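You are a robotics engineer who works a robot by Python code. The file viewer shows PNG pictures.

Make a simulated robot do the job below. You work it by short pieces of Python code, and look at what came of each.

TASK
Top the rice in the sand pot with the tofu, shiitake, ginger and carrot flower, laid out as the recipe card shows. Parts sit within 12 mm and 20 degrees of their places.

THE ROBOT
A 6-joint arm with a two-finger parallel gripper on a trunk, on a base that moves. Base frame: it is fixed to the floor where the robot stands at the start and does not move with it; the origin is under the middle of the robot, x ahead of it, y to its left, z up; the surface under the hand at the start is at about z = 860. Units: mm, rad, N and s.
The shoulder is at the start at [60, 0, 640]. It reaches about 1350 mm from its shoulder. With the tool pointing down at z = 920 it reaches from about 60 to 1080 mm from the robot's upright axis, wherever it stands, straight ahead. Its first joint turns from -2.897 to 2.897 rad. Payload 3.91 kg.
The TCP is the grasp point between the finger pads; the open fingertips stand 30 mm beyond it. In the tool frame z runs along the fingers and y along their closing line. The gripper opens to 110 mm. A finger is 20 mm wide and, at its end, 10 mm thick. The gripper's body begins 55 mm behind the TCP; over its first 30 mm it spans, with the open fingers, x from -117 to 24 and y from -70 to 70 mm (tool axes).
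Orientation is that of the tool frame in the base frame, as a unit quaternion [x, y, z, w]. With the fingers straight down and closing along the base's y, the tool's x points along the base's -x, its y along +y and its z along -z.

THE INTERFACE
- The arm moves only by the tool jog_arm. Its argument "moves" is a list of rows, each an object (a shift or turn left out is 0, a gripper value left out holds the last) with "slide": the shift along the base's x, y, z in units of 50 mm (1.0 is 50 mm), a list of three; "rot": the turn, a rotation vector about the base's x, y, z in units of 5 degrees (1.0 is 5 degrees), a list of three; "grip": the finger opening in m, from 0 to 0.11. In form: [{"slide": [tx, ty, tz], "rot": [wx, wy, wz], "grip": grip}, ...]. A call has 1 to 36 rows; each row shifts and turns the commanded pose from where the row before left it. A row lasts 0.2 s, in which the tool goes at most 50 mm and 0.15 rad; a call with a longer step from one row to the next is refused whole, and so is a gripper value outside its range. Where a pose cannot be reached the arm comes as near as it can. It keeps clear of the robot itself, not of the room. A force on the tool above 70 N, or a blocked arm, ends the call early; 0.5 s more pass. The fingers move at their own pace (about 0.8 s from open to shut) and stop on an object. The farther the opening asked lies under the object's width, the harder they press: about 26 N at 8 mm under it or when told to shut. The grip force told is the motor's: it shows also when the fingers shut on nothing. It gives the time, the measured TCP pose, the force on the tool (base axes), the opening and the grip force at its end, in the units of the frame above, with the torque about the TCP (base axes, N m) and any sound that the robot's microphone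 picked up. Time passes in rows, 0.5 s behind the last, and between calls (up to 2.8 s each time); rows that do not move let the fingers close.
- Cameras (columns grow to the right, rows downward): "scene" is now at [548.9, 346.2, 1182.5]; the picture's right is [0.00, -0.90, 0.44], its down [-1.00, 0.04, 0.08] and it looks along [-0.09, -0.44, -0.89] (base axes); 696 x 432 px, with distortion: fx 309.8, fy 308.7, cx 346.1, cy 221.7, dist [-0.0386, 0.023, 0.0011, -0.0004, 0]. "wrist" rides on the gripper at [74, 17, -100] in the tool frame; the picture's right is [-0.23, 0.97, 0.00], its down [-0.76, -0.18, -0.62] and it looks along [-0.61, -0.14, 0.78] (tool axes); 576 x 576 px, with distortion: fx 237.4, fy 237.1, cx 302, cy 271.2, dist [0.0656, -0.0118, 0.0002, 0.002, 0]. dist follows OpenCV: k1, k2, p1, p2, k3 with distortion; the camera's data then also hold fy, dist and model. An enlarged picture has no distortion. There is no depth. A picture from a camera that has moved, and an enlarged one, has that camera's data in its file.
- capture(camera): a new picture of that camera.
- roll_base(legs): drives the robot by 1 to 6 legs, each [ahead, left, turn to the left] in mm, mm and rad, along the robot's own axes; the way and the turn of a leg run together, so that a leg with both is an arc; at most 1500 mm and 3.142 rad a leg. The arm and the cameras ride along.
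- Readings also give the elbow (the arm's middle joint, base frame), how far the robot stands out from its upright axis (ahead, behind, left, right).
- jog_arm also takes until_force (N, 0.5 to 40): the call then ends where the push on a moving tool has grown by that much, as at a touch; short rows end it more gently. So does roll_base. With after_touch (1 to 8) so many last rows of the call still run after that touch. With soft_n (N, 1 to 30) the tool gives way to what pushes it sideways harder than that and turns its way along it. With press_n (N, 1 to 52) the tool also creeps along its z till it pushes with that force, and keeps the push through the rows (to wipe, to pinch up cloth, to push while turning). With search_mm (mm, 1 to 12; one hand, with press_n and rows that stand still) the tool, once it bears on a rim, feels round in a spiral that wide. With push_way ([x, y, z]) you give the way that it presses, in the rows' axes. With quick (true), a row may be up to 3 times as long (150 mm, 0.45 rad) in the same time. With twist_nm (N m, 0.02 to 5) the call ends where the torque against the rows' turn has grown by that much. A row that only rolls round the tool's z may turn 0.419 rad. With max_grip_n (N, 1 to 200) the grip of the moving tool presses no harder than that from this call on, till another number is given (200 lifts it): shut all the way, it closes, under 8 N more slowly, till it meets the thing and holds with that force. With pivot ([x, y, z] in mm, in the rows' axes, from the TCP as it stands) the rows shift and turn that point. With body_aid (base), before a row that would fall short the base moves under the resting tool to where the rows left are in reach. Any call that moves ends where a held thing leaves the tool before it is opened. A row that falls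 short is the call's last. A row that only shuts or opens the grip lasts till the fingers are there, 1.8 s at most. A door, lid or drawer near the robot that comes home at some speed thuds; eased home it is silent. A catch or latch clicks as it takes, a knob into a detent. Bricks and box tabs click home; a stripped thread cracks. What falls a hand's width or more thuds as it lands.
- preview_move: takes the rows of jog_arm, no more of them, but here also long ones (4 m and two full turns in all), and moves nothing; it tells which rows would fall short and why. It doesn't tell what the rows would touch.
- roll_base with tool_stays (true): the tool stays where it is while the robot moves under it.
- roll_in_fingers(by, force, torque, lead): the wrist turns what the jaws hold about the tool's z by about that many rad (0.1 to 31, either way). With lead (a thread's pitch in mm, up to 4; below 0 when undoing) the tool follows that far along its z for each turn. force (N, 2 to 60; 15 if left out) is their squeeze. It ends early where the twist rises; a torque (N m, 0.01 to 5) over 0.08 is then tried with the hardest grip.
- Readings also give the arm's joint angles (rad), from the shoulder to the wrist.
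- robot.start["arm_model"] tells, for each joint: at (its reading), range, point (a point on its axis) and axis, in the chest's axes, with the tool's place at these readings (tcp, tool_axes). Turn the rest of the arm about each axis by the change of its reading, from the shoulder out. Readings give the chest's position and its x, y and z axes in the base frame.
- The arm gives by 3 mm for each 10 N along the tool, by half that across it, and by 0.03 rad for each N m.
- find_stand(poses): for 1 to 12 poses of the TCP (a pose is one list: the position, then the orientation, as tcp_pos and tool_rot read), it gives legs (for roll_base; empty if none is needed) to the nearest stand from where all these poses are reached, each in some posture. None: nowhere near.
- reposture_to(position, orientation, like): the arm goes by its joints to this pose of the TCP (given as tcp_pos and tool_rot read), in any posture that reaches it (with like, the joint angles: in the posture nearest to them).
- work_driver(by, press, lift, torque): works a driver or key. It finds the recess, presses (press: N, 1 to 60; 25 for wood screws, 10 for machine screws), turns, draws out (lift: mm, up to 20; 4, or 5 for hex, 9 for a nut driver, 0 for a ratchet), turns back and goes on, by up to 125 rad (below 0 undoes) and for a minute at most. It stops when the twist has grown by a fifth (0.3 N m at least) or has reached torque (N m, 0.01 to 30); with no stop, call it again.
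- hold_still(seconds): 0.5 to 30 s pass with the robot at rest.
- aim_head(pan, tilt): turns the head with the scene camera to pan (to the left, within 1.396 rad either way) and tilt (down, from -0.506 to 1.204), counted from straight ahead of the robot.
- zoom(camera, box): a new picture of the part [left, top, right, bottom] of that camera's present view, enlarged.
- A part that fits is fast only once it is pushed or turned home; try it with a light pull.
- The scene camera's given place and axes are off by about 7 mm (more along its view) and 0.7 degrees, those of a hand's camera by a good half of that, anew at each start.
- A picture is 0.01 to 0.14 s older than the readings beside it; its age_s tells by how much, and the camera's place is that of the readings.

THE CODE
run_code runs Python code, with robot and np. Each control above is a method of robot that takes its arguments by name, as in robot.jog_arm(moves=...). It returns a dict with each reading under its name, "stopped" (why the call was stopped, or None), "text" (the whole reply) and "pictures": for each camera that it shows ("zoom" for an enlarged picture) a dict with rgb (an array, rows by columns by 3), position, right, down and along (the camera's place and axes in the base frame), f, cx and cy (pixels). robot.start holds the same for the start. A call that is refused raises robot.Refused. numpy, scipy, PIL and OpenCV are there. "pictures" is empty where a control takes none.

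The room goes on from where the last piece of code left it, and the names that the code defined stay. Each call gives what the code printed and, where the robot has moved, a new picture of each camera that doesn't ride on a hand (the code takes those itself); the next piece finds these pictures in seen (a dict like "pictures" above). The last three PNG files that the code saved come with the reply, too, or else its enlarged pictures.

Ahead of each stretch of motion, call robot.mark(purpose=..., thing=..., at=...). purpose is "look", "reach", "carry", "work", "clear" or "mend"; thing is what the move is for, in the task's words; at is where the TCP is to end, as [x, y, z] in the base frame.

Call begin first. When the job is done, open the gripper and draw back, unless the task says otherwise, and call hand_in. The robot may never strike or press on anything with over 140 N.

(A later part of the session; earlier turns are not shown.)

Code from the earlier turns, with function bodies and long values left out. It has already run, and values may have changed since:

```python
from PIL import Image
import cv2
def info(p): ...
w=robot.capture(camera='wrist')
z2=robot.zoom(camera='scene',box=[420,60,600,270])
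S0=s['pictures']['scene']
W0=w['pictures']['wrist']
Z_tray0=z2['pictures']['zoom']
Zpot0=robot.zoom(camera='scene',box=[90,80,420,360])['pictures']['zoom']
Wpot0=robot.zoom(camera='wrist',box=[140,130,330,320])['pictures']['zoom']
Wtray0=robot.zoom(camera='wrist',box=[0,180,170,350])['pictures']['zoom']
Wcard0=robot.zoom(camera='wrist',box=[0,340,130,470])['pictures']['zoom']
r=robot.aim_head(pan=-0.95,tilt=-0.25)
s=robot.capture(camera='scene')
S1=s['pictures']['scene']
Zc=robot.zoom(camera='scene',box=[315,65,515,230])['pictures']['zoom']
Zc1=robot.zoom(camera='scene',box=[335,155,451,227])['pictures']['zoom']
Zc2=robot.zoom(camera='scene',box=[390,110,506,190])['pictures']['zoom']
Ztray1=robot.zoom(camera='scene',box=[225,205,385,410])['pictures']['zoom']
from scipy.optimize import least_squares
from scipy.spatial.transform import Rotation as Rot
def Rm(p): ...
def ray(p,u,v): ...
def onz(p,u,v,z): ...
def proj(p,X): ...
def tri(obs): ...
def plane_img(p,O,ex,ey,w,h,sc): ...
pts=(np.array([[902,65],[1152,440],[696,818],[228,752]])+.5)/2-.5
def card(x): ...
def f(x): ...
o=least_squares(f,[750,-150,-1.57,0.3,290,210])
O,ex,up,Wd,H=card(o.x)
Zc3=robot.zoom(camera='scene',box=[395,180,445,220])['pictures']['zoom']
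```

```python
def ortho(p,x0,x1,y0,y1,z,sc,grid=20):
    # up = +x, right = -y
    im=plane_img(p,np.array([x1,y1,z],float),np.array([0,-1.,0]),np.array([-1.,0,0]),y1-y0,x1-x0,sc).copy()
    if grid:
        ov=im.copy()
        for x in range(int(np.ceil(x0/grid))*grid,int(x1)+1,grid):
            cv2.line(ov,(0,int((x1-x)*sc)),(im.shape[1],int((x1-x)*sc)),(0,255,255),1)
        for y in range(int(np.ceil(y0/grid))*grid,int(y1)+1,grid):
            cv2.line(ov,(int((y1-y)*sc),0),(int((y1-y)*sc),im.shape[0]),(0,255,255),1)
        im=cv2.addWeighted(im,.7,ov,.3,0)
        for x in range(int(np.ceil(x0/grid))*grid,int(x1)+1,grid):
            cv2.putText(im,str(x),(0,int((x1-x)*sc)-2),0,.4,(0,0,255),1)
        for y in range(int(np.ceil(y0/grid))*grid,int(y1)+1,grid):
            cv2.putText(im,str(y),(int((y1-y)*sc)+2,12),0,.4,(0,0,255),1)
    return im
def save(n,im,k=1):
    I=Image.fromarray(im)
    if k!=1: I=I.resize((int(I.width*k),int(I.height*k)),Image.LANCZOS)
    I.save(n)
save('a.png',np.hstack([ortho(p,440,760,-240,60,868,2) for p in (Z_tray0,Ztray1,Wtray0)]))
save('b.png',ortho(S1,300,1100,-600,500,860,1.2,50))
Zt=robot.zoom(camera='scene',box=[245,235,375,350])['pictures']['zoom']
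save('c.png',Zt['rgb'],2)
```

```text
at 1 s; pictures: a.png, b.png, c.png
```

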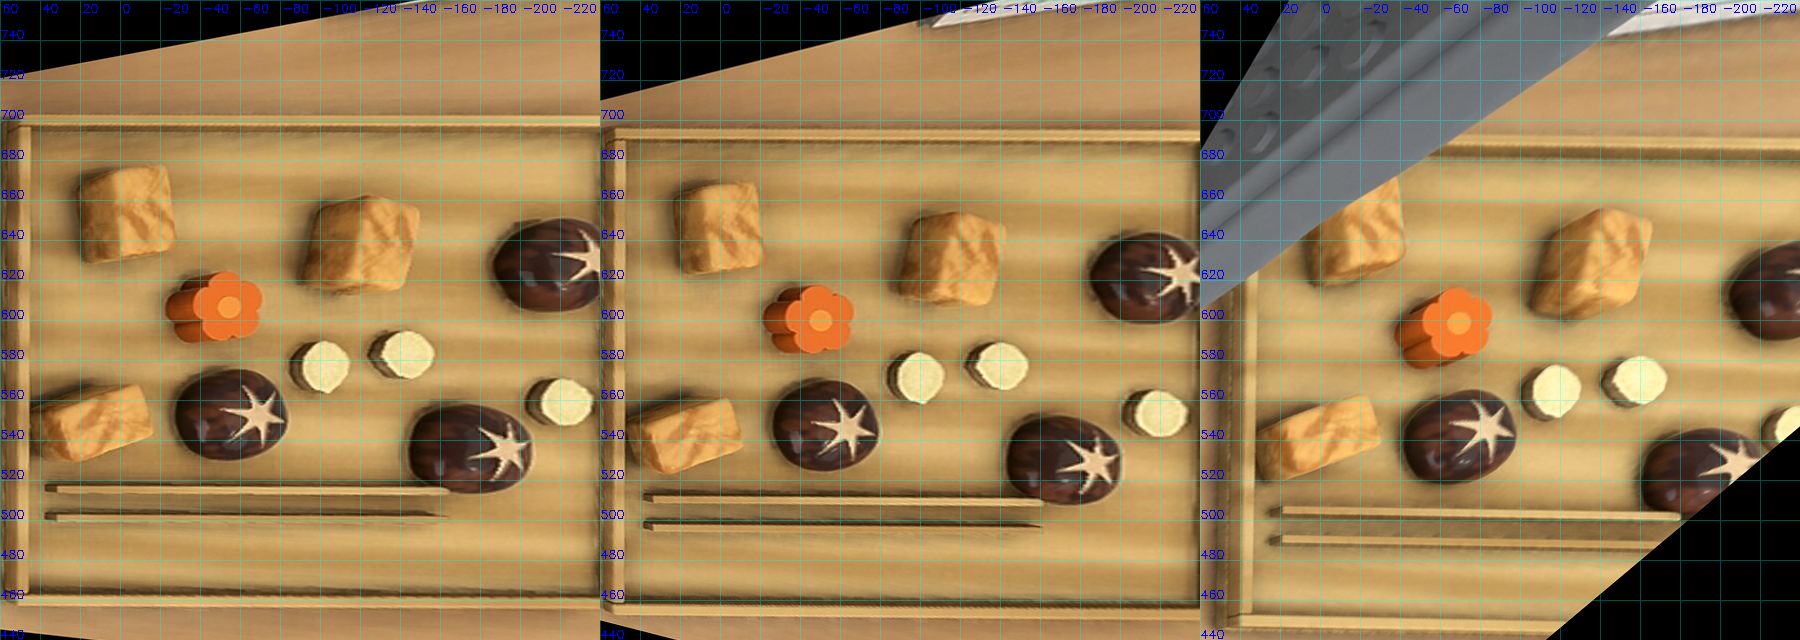

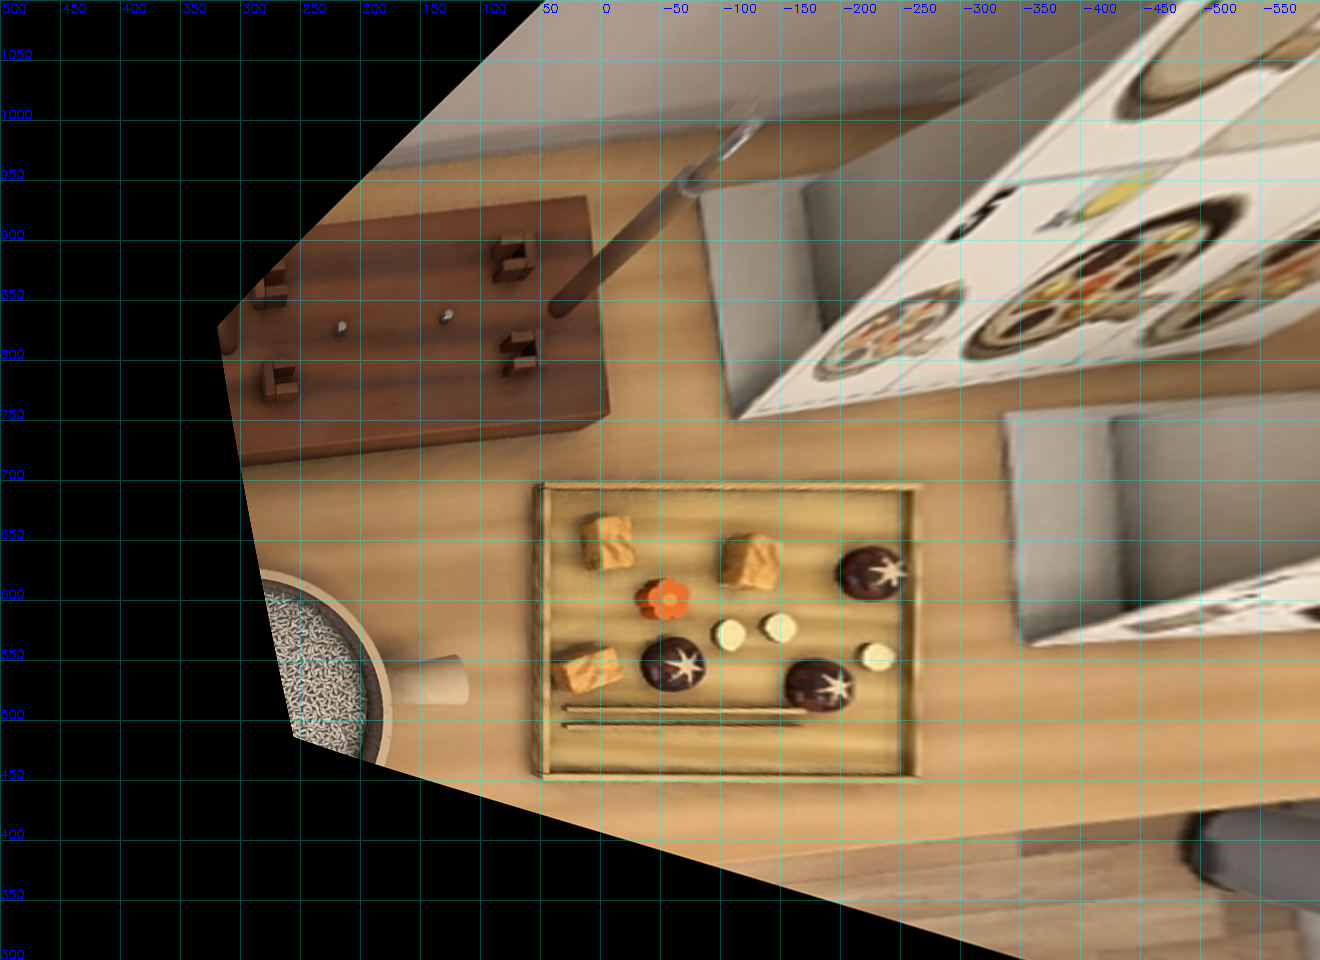

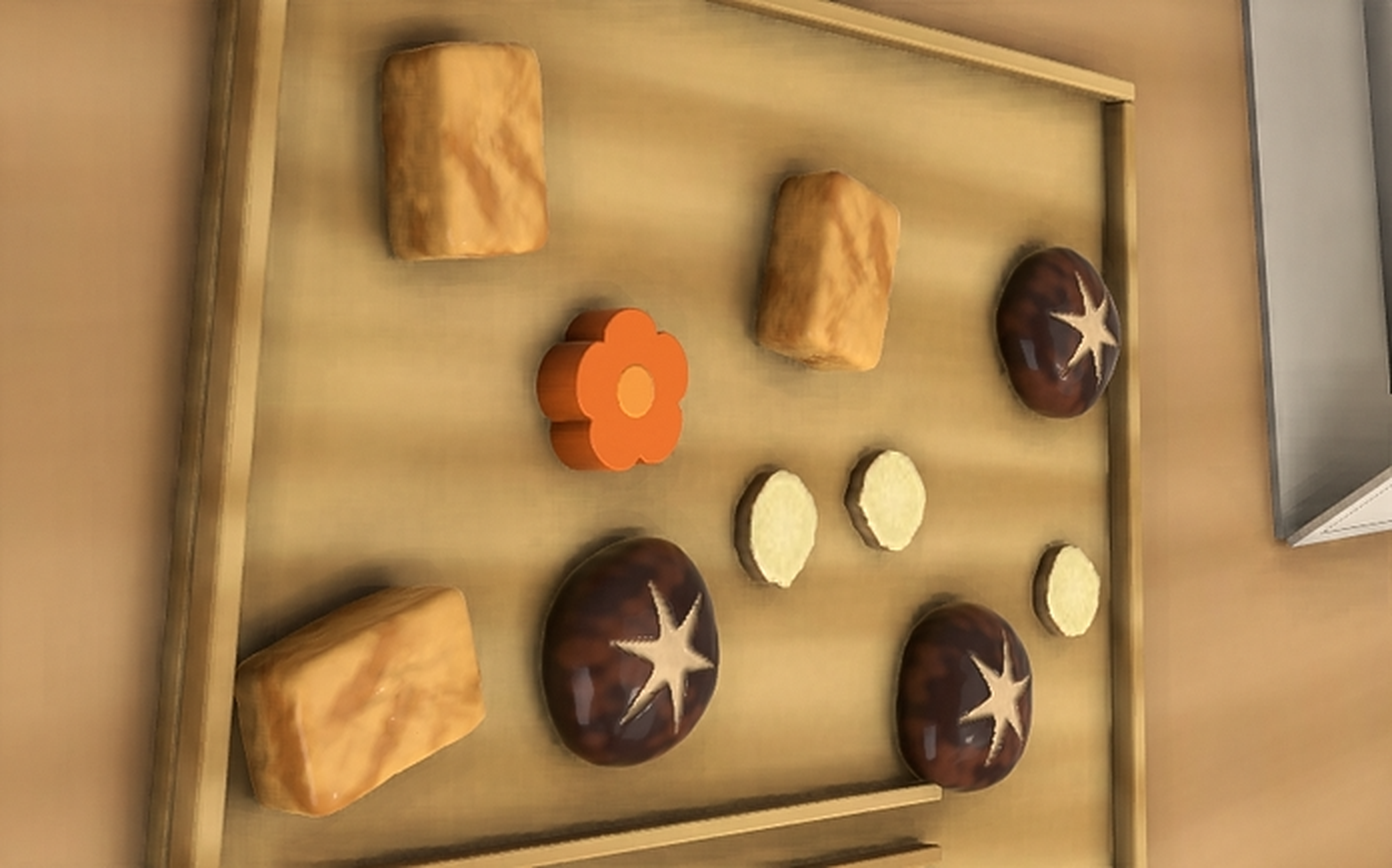

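```python
R0=Rot.from_quat([0,1,0,0])
last={'r':r}
VIEWS=[]
def pose():
    r=last['r']; return np.array(r['tcp_pos'],float), Rot.from_quat(r['tool_rot'])
def yaw_of(R): 
    m=(R*R0.inv()).as_matrix(); return np.degrees(np.arctan2(m[1,0],m[0,0]))
def mkrows(wps,yaw=None,grip=None,vmax=42,acc=16,wmax=7.5,rnd=40,yspan=(0,1),gspan=(0,1),start=None,vend=None):
    """smooth path through waypoints; yaw (deg) and grip (mm) are blended on the way"""
    p0,Rc=pose() if start is None else start
    P=[p0]+[np.array(w,float) for w in wps]
    pts=[P[0]]
    for i in range(1,len(P)-1):
        a,b,c=P[i-1],P[i],P[i+1]
        la=np.linalg.norm(b-a); lc=np.linalg.norm(c-b)
        ra=min(rnd,la*(0.5 if i>1 else 0.6)); rc=min(rnd,lc*(0.5 if i<len(P)-2 else 0.6))
        A=b+(a-b)/la*ra; C=b+(c-b)/lc*rc
        for t in np.linspace(0,1,15): pts.append((1-t)**2*A+2*t*(1-t)*b+t*t*C)
    pts.append(P[-1]); pts=np.array(pts)
    sl=np.r_[0,np.cumsum(np.linalg.norm(np.diff(pts,axis=0),axis=1))]; L=max(sl[-1],1e-6)
    y0=yaw_of(Rc); y1=y0 if yaw is None else yaw
    E0=Rc*(Rot.from_euler('z',y0,degrees=True)*R0).inv()
    g0=last.get('g',110.); g1=g0 if grip is None else grip
    def bl(u,sp): 
        x=np.clip((u-sp[0])/(sp[1]-sp[0]),0,1); return 0.5*x+0.5*x*x*(3-2*x)
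    n=1
    while True:
        k=np.arange(n); v=np.minimum(np.minimum(acc*(k+0.7),acc*(n-k-0.3)*(0.7 if vend is None else vend)),vmax)
        if v.sum()>=L:
            u=np.cumsum(v)/v.sum(); ys=y0+(y1-y0)*bl(u,yspan)
            if np.abs(np.diff(np.r_[y0,ys])).max()<=wmax: break
        n+=1
    rows=[];pp=p0;Rp=Rc
    for ui,yi in zip(u,ys):
        p=np.array([np.interp(ui*L,sl,pts[:,j]) for j in range(3)])
        Ri=Rot.from_rotvec(E0.as_rotvec()*(1-ui))*Rot.from_euler('z',yi,degrees=True)*R0
        row={'slide':((p-pp)/50).tolist(),'rot':(np.degrees((Ri*Rp.inv()).as_rotvec())/5).tolist()}
        if grip is not None and ui>=gspan[0]: row['grip']=float(g1)/1000
        rows.append(row);pp=p;Rp=Ri
    return rows
def show(r):
    print('t',r['time'],'tcp',r['tcp_pos'],'yaw %.1f'%yaw_of(Rot.from_quat(r['tool_rot'])),r['tool_rot'],'F',r['ft_force'],'open',r['opening'],'gf',r['gripper_force'],'stop',r['stopped'],'J',r['joint angles'])
    for l in r['text'].split('\n'):
        if any(x in l.lower() for x in ('sound','short','thud','click','left the','note')): print('  >>',l)
def jog(rows,**kw):
    r=robot.jog_arm(moves=rows,**kw); last['r']=r
    for x in rows:
        if 'grip' in x: last['g']=x['grip']*1000
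    show(r); return r
def snap(name):
    a=robot.capture(camera='scene'); b=robot.capture(camera='wrist')
    v={'name':name,'scene':a['pictures']['scene'],'wrist':b['pictures']['wrist'],'tcp':np.array(b.get('tcp_pos',last['r']['tcp_pos']),float),'rot':Rot.from_quat(b.get('tool_rot',last['r']['tool_rot'])),'z':{}}
    VIEWS.append(v); return v
robot.mark(purpose='look',thing='carrot flower',at=[447.7,390.2,1142.8])
r=robot.aim_head(pan=0.0,tilt=0.5); last['r']=r; print(r['text'])
v=snap('start2'); print(info(v['scene'])); print(a if 0 else robot.capture(camera='wrist')['text'])
save('a.png',v['scene']['rgb'],1.5); save('b.png',v['wrist']['rgb'],1.5)
```

```text
time: 3.0
tcp_pos: [447.9, 390.4, 1142.4]
tool_rot: [0.0, 1.0, 0.0, -0.001]
ft_force: [1.0, -0.8, -0.7]
torque: [0.01, 0.02, 0.02]
opening: 110.0
gripper_force: 0.1
joint angles: [-0.791, -0.059, 0.0, 1.504, 0.0, 1.696, 0.791]
elbow: [69.4, 7.9, 1234.6]
robot x, y, heading: [-0.5, -1.2, 0.003]
stands out: [559.0, 305.0, 461.0, 305.0]
chest position: [61.1, 0.3, 639.0]
chest axes: [[1.0, 0.0, -0.0022], [0.0, 1.0, -0.0012], [0.0022, 0.0012, 1.0]]
head pan, tilt: [-0.002, 0.497]
{'position': array([ 508.3,  390.5, 1173.7]), 'right': array([-3.0e-04, -1.0e+00,  2.4e-03]), 'down': array([-0.8778,  0.0014,  0.4791]), 'along': array([-0.4791, -0.002 , -0.8778]), 'f': 309.8, 'cx': 346.1, 'cy': 221.7, 'fy': 308.7, 'dist': array([-0.0386,  0.023 ,  0.0011, -0.0004,  0.    ]), 'model': 'radial', 'age_s': 0.035, 'rgb': (432, 696, 3)}
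taken
at 3 s; pictures: scene, a.png, b.png
```

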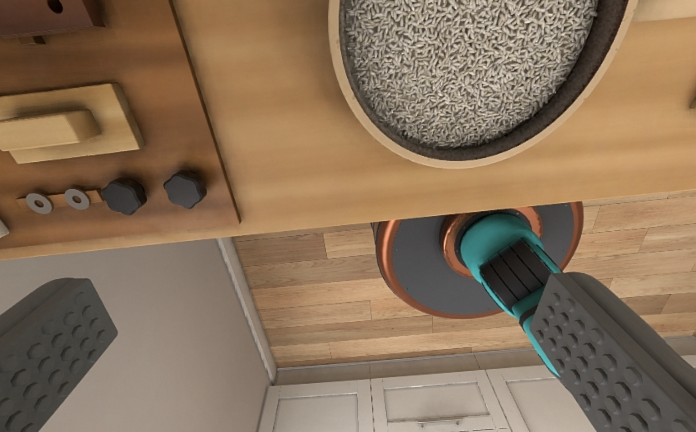

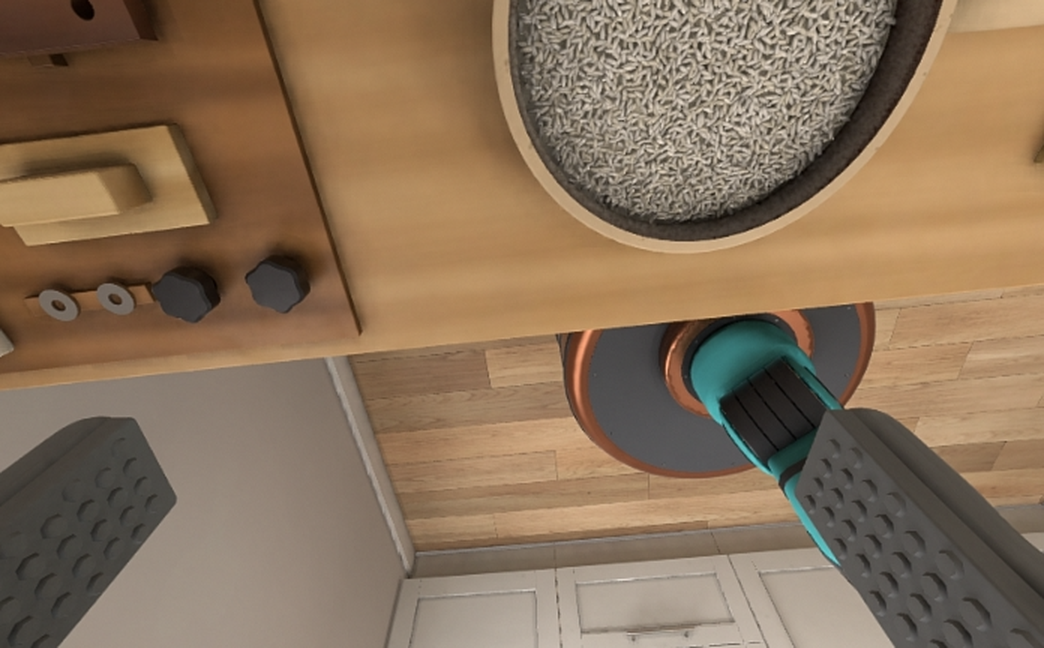

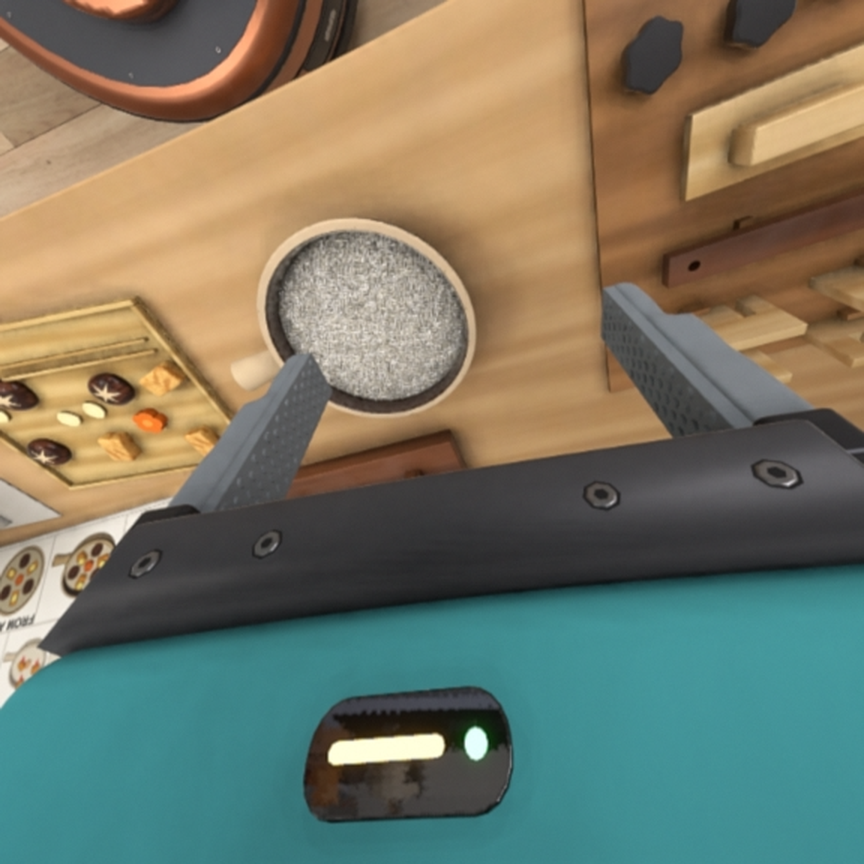

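```python
def zz(v,cam,X,half,key):
    p=v[cam]; q=proj(p,X)[0]; H,W=p['rgb'].shape[:2]
    hx=half*(1.6 if cam=='scene' else 1); hy=half
    cx=np.clip(q[0],hx,W-hx); cy=np.clip(q[1],hy,H-hy)
    z=robot.zoom(camera=cam,box=[int(cx-hx),int(cy-hy),int(cx+hx),int(cy+hy)])['pictures']['zoom']
    v['z'][key]=z; z['cam']=cam; return z
robot.mark(purpose='reach',thing='carrot flower',at=[600,-40,960])
r=jog(mkrows([[535,165,1060]],yaw=10,grip=70))
v=snap('mid'); 
zz(v,'wrist',[526,315,915],110,'wpot'); zz(v,'wrist',[580,-70,870],100,'wtray')
save('a.png',v['scene']['rgb'],1.5); save('b.png',v['wrist']['rgb'],1.5); print(info(v['scene']))
```

```text
t 5.8 tcp [533.6, 164.2, 1060.9] yaw 10.0 [-0.087, 0.996, 0.0, 0.002] F [-1.0, -0.1, -0.7] open 69.8 gf 0.1 stop None J [-0.333, -0.162, 0.0, 1.754, -0.002, 1.545, 0.161]
{'position': array([ 592.6,  174.1, 1092.6]), 'right': array([ 0.1736, -0.9848,  0.0013]), 'down': array([-0.8669, -0.1522,  0.4747]), 'along': array([-0.4673, -0.0835, -0.8802]), 'f': 309.8, 'cx': 346.1, 'cy': 221.7, 'fy': 308.7, 'dist': array([-0.0386,  0.023 ,  0.0011, -0.0004,  0.    ]), 'model': 'radial', 'age_s': 0.025, 'rgb': (432, 696, 3)}
at 6 s; pictures: scene, a.png, b.png
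```

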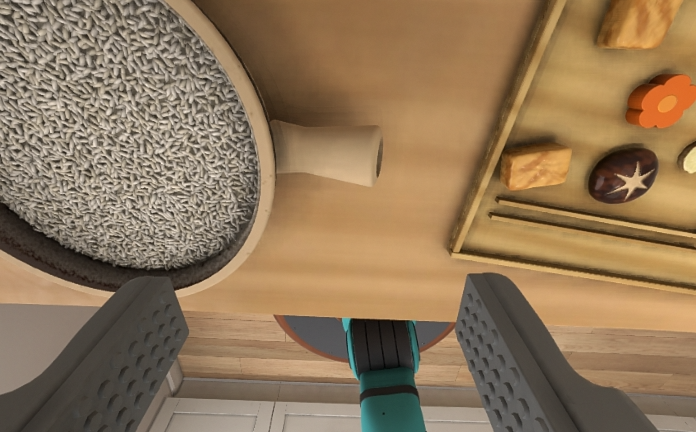

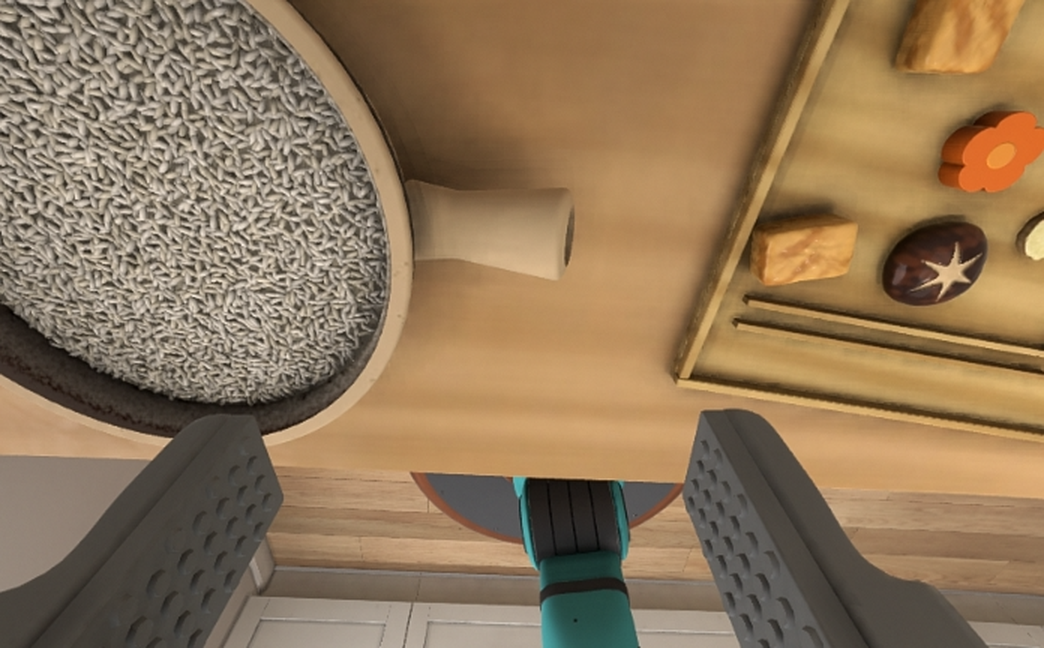

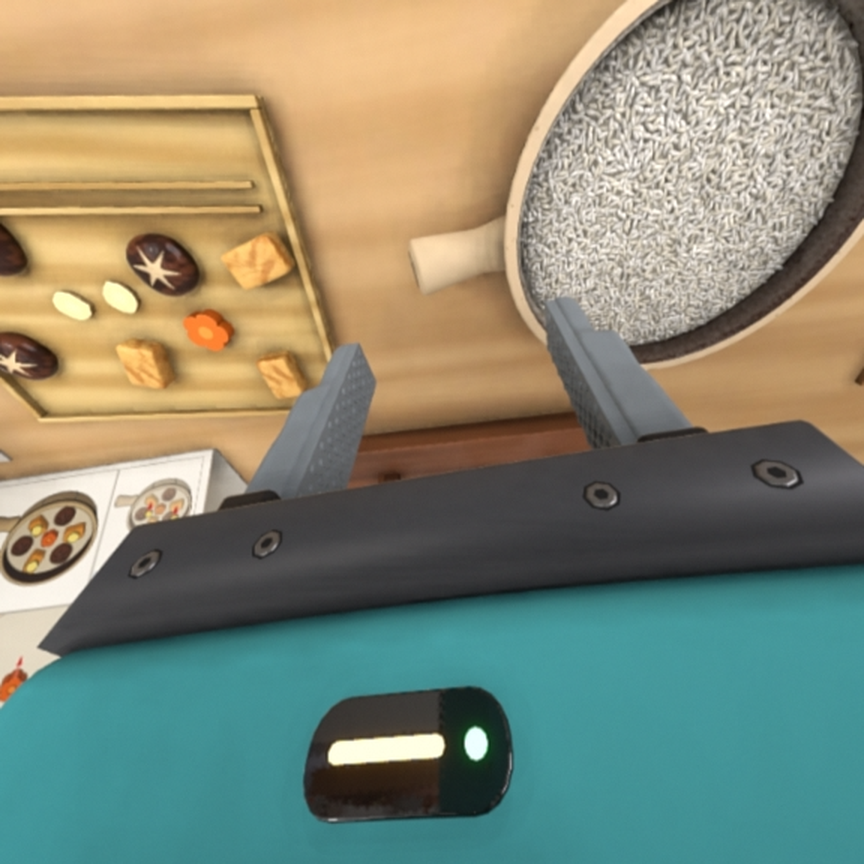

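```python
v=VIEWS[-1]
zz(v,'scene',[575,0,875],100,'stray'); zz(v,'scene',[540,190,910],90,'shandle')
r=jog(mkrows([[601,-38,975]],yaw=21,grip=52))
v=snap('carrot'); 
save('a.png',v['scene']['rgb'],2); save('b.png',v['wrist']['rgb'],2)
```

```text
t 8.0 tcp [601.0, -40.0, 975.8] yaw 21.2 [-0.184, 0.983, 0.002, -0.003] F [1.4, -0.6, 0.6] open 52.1 gf 0.0 stop None J [0.075, -0.089, 0.0, 1.84, 0.003, 1.395, -0.447]
at 8 s; pictures: scene, a.png, b.png
```

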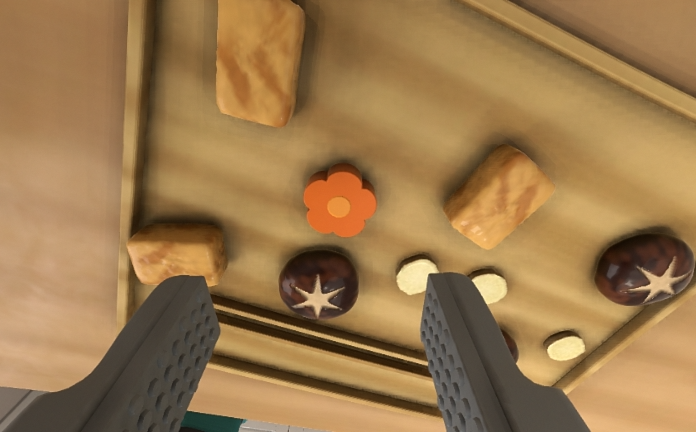

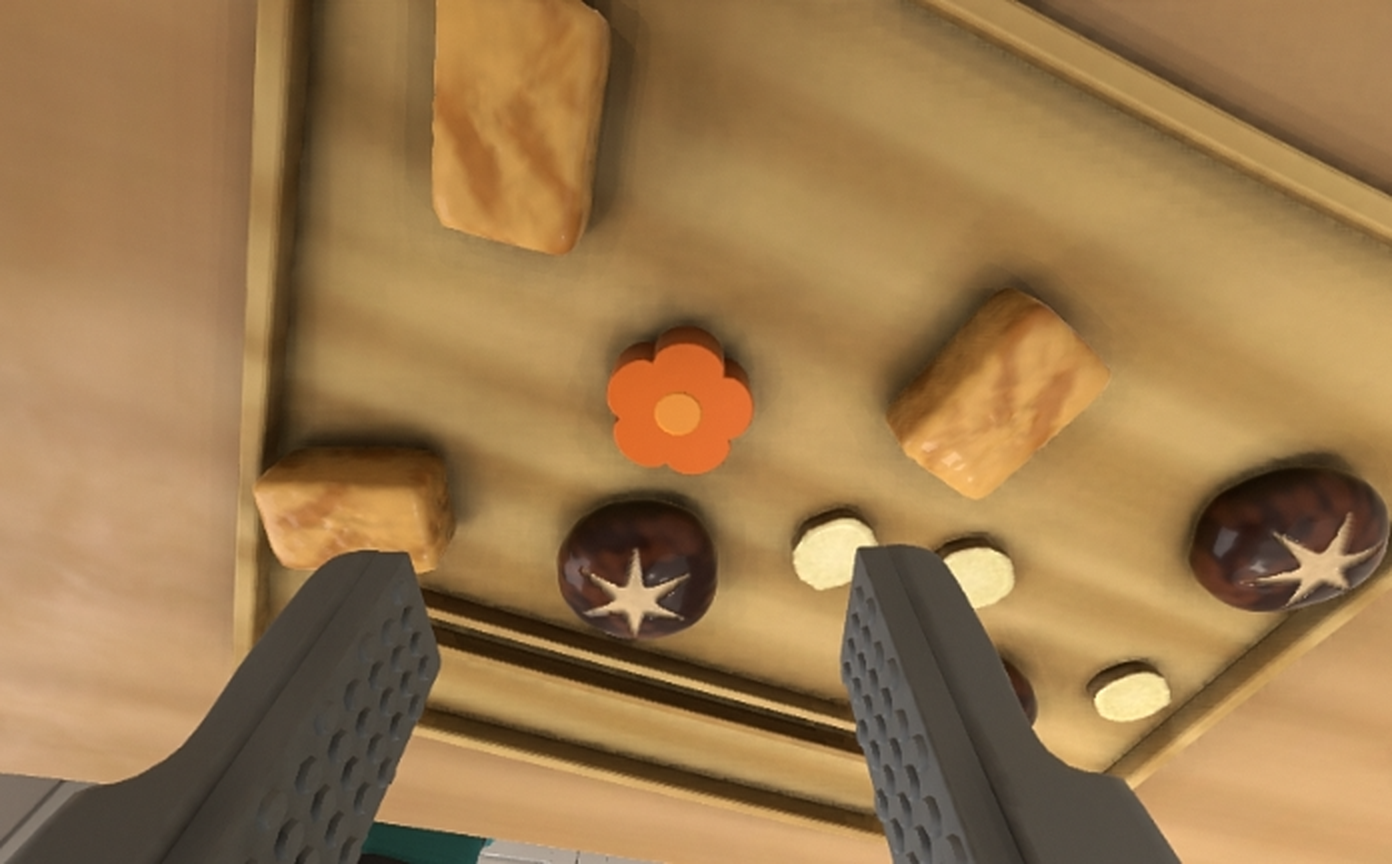

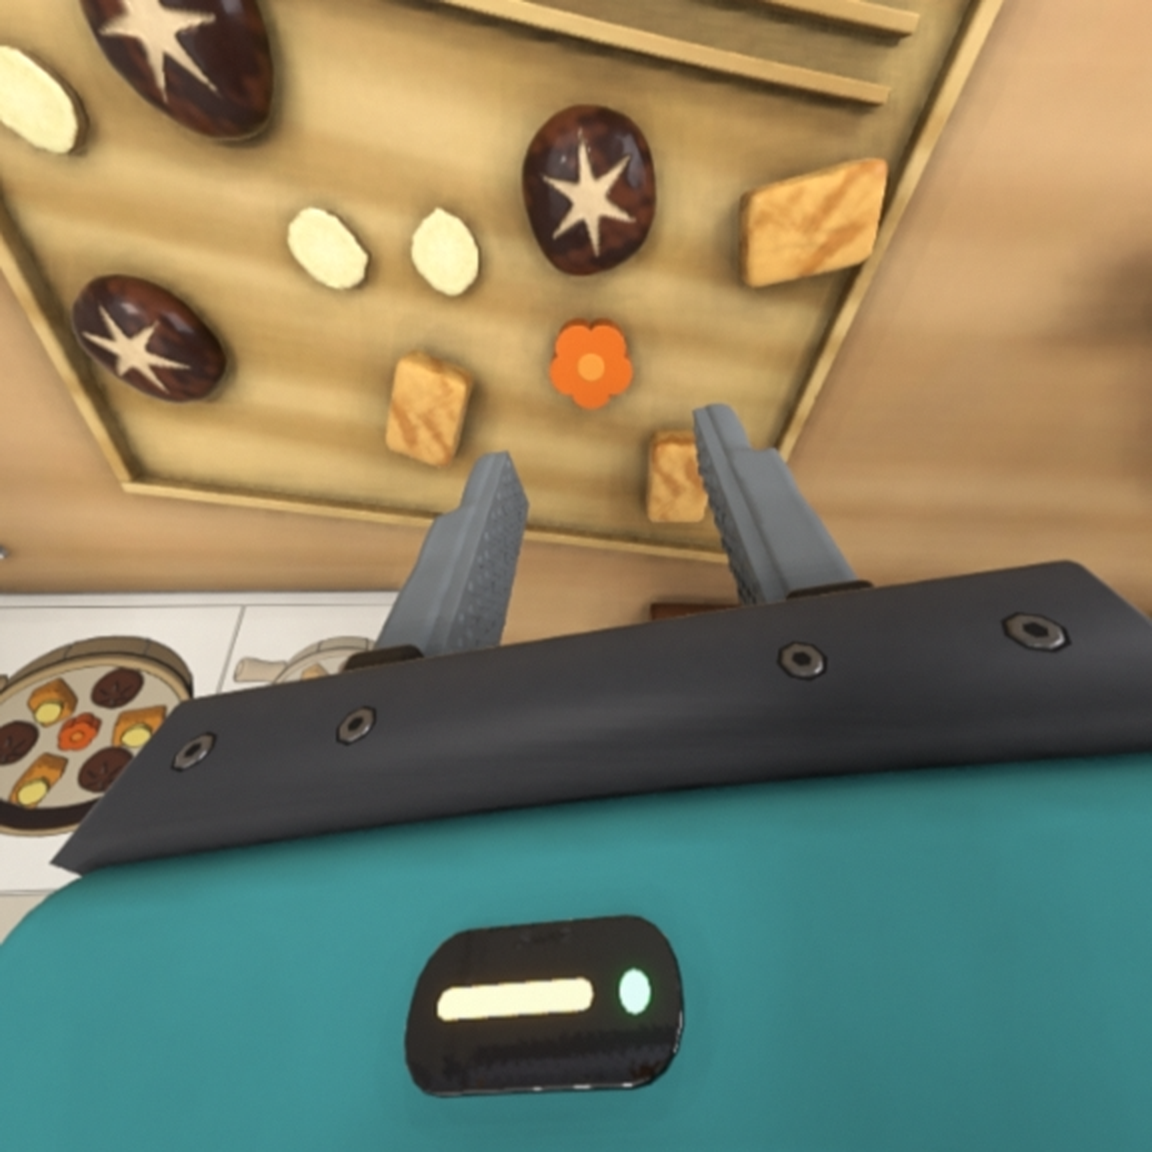

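```python
v=VIEWS[-1]
zz(v,'scene',[590,-50,875],90,'s1'); zz(v,'wrist',[590,-50,875],110,'w1')
zz(v,'scene',[590,-190,875],80,'s2'); zz(v,'wrist',[590,-190,875],110,'w2')
V0={'name':'s0','scene':S0,'wrist':W0,'z':{}}
for z in (Z_tray0,Zpot0,Zt,Ztray1,Zc,S0,S1): z['cam']='scene'
for z in (Wtray0,Wpot0,W0): z['cam']='wrist'
for u in VIEWS: u['scene']['cam']='scene'; u['wrist']['cam']='wrist'
def blob(p,X,kind,half=26,sc=6,rmax=None):
    X=np.array(X,float)
    im=plane_img(p,X+[half,half,0],np.array([0,-1.,0]),np.array([-1.,0,0]),2*half,2*half,sc)
    f=cv2.GaussianBlur(im.astype(np.float32),(0,0),1.0)
    R,G,B=f[...,0],f[...,1],f[...,2]
    if kind=='disc':
        org=(R-G>70)&(R>170); org=cv2.erode(org.astype(np.uint8),np.ones((9,9)))>0
        if org.sum()<50: return None,im
        g0=np.median(G[org]); g1=np.percentile(G[org],97); m=org&(G>(g0+g1)/2)
    elif kind=='ginger':
        hi=np.percentile(B,95); lo=np.percentile(B,40); m=B>(hi+lo)/2
    elif kind=='star':
        m=(B>105)&(G>125)
        m=cv2.morphologyEx(m.astype(np.uint8),cv2.MORPH_OPEN,cv2.getStructuringElement(cv2.MORPH_ELLIPSE,(int(sc*4.5)|1,)*2))>0
    n,lab,st,ce=cv2.connectedComponentsWithStats(m.astype(np.uint8))
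    c=[i for i in range(1,n) if st[i,4]>sc*sc*15 and st[i,0]>0 and st[i,1]>0 and st[i,0]+st[i,2]<im.shape[1] and st[i,1]+st[i,3]<im.shape[0]]
    if not c: return None,im
    i=min(c,key=lambda i:np.hypot(*(ce[i]-half*sc)))
    mm=(lab==i).astype(np.uint8); cs,_=cv2.findContours(mm,cv2.RETR_EXTERNAL,cv2.CHAIN_APPROX_NONE)
    M=cv2.moments(cs[0]); cx,cy=M['m10']/M['m00'],M['m01']/M['m00']
    im=im.copy(); cv2.drawContours(im,cs,-1,(0,0,255),1); cv2.circle(im,(int(cx),int(cy)),2,(0,0,255),-1)
    return X+[half-cy/sc,half-cx/sc,0],im
F0={'C':([601,-38,880],'disc'),'G1':([571,-98,870],'ginger'),'G2':([577,-138,870],'ginger'),'G3':([553,-218,870],'ginger'),'M1':([547,-46,886],'star'),'M2':([528,-164,886],'star'),'M3':([620,-205,886],'star')}
mid,car=VIEWS[1],VIEWS[2]
pics={'S0':Z_tray0,'S1':Zt,'W0':Wtray0,'mS':mid['z']['stray'],'mW':mid['z']['wtray'],'cS':car['scene'],'cW':car['wrist']}
OBS={}; tiles=[]
for k,(X,kind) in F0.items():
    row=[]
    for n,p in pics.items():
        Y,im=blob(p,X,kind,half=30,sc=4)
        if Y is not None: OBS[(k,n)]=proj(p,Y)[0]
        row.append(im)
    tiles.append(np.hstack(row))
save('a.png',np.vstack(tiles))
```

```text
at 8 s; pictures: a.png
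```

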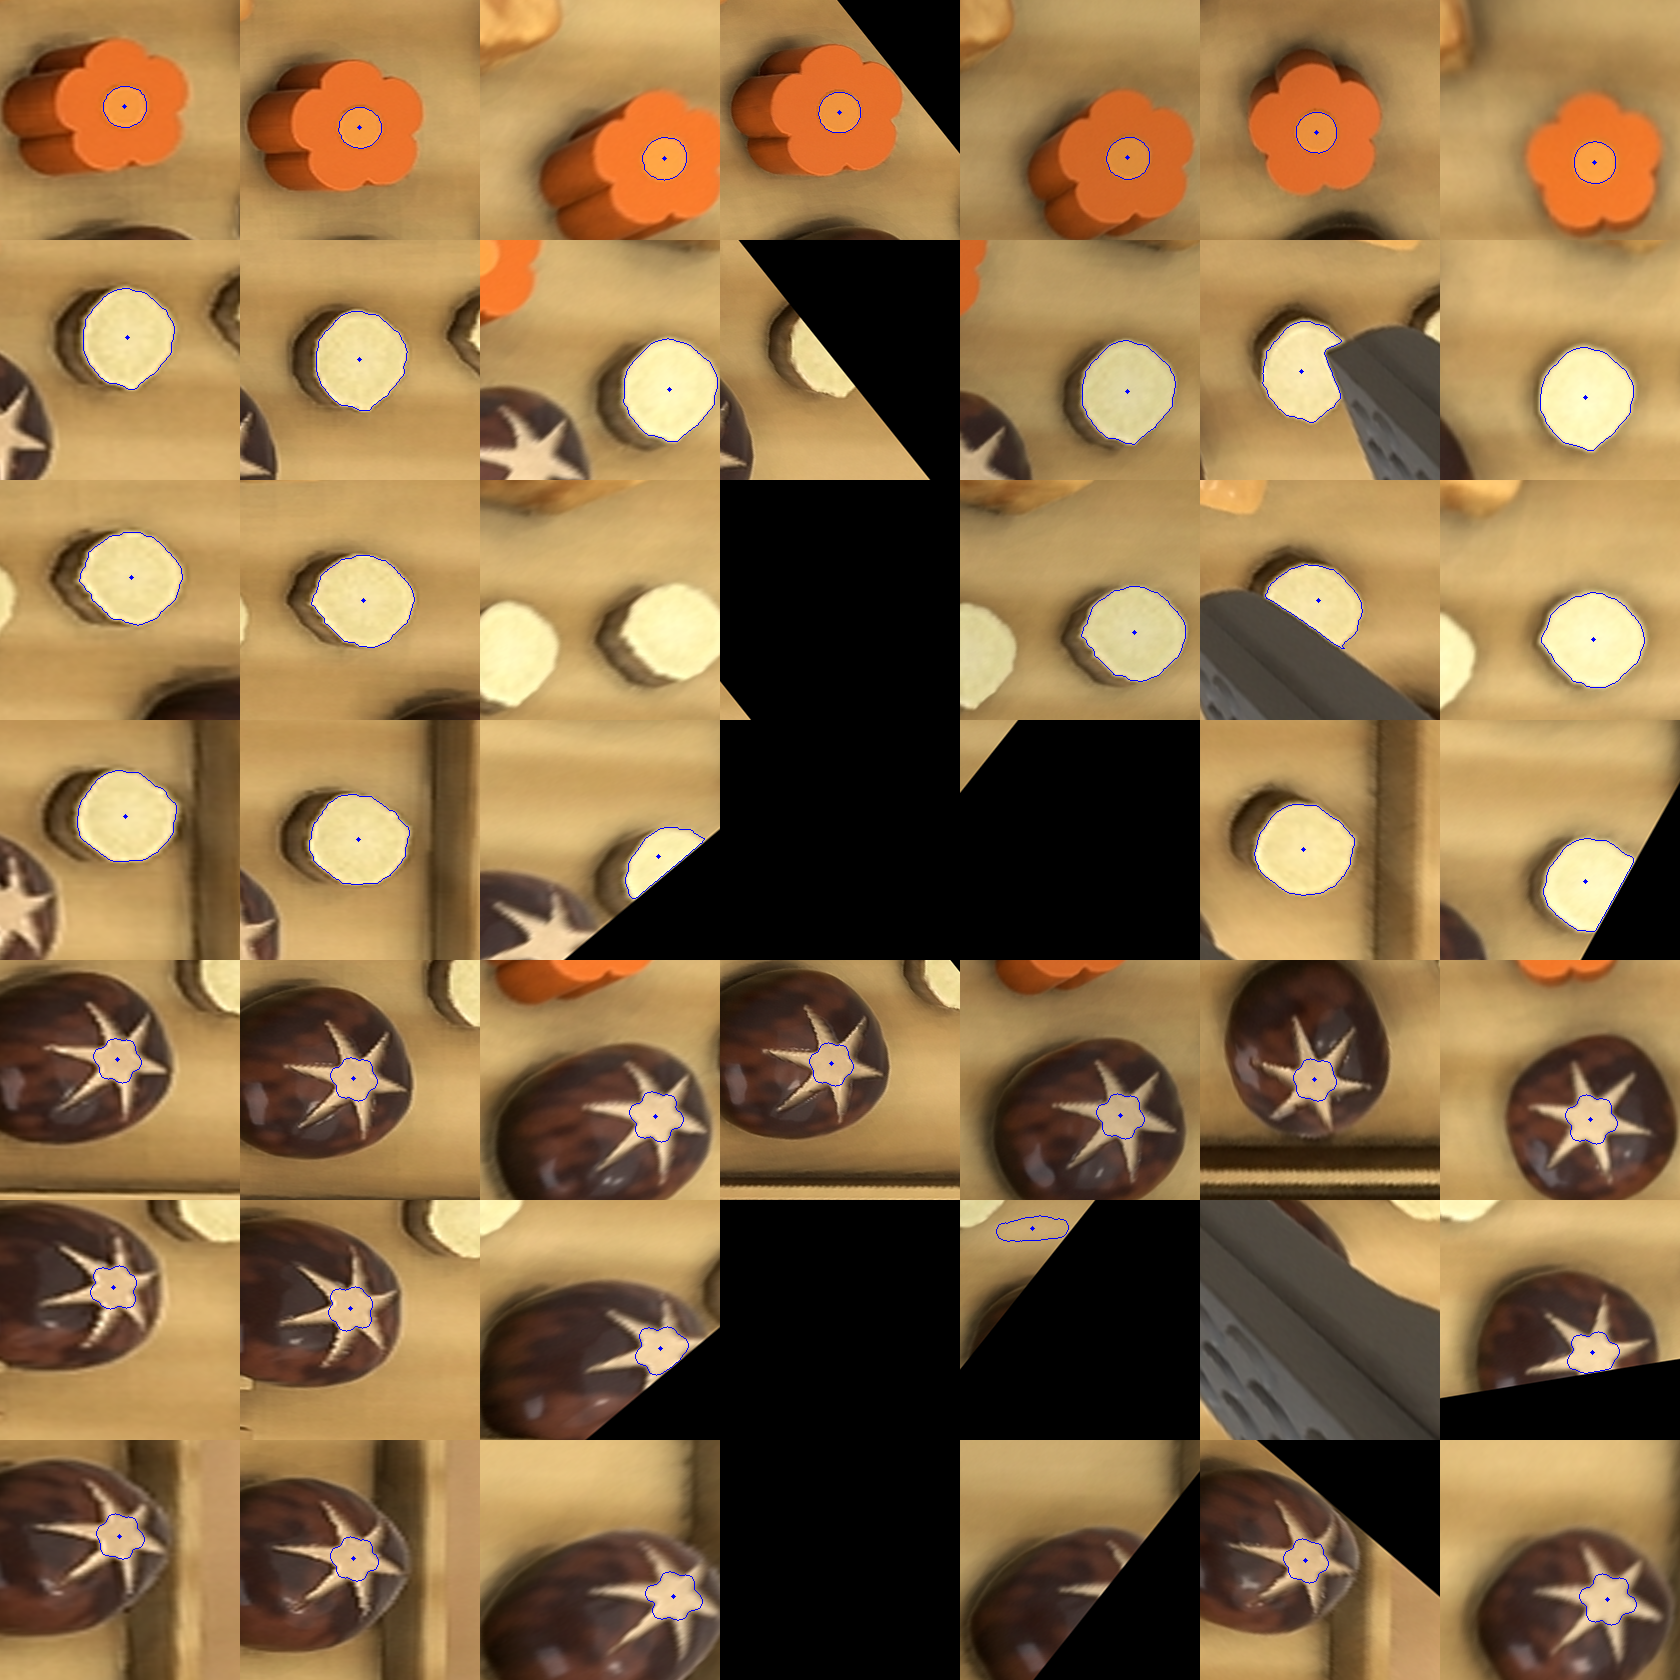

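```python
for k in [('G1','cS'),('G2','cS'),('G3','W0'),('G3','cW'),('M2','mS'),('M2','cW'),('M2','W0')]: OBS.pop(k,None)
pics.update({'S0p':Zpot0,'W0p':Wpot0,'sS':VIEWS[0]['scene'],'mSf':mid['scene'],'mWp':mid['z']['wpot']})
rn=['S0p','W0p','sS','mSf','mWp']
ims=[ortho(pics[n],410,640,190,430,910,3,0) for n in rn]
save('a.png',np.vstack([np.hstack(ims[:3]),np.hstack(ims[3:]+[ims[0]*0])]),0.8)
Fs=robot.zoom(camera='scene',box=[160,250,520,400])['pictures']['zoom']; Fs['cam']='scene'
Fw=robot.zoom(camera='wrist',box=[220,150,390,320])['pictures']['zoom']; Fw['cam']='wrist'
save('b.png',Fs['rgb'],2); save('c.png',Fw['rgb'],2)
```

```text
at 8 s; pictures: a.png, b.png, c.png
```

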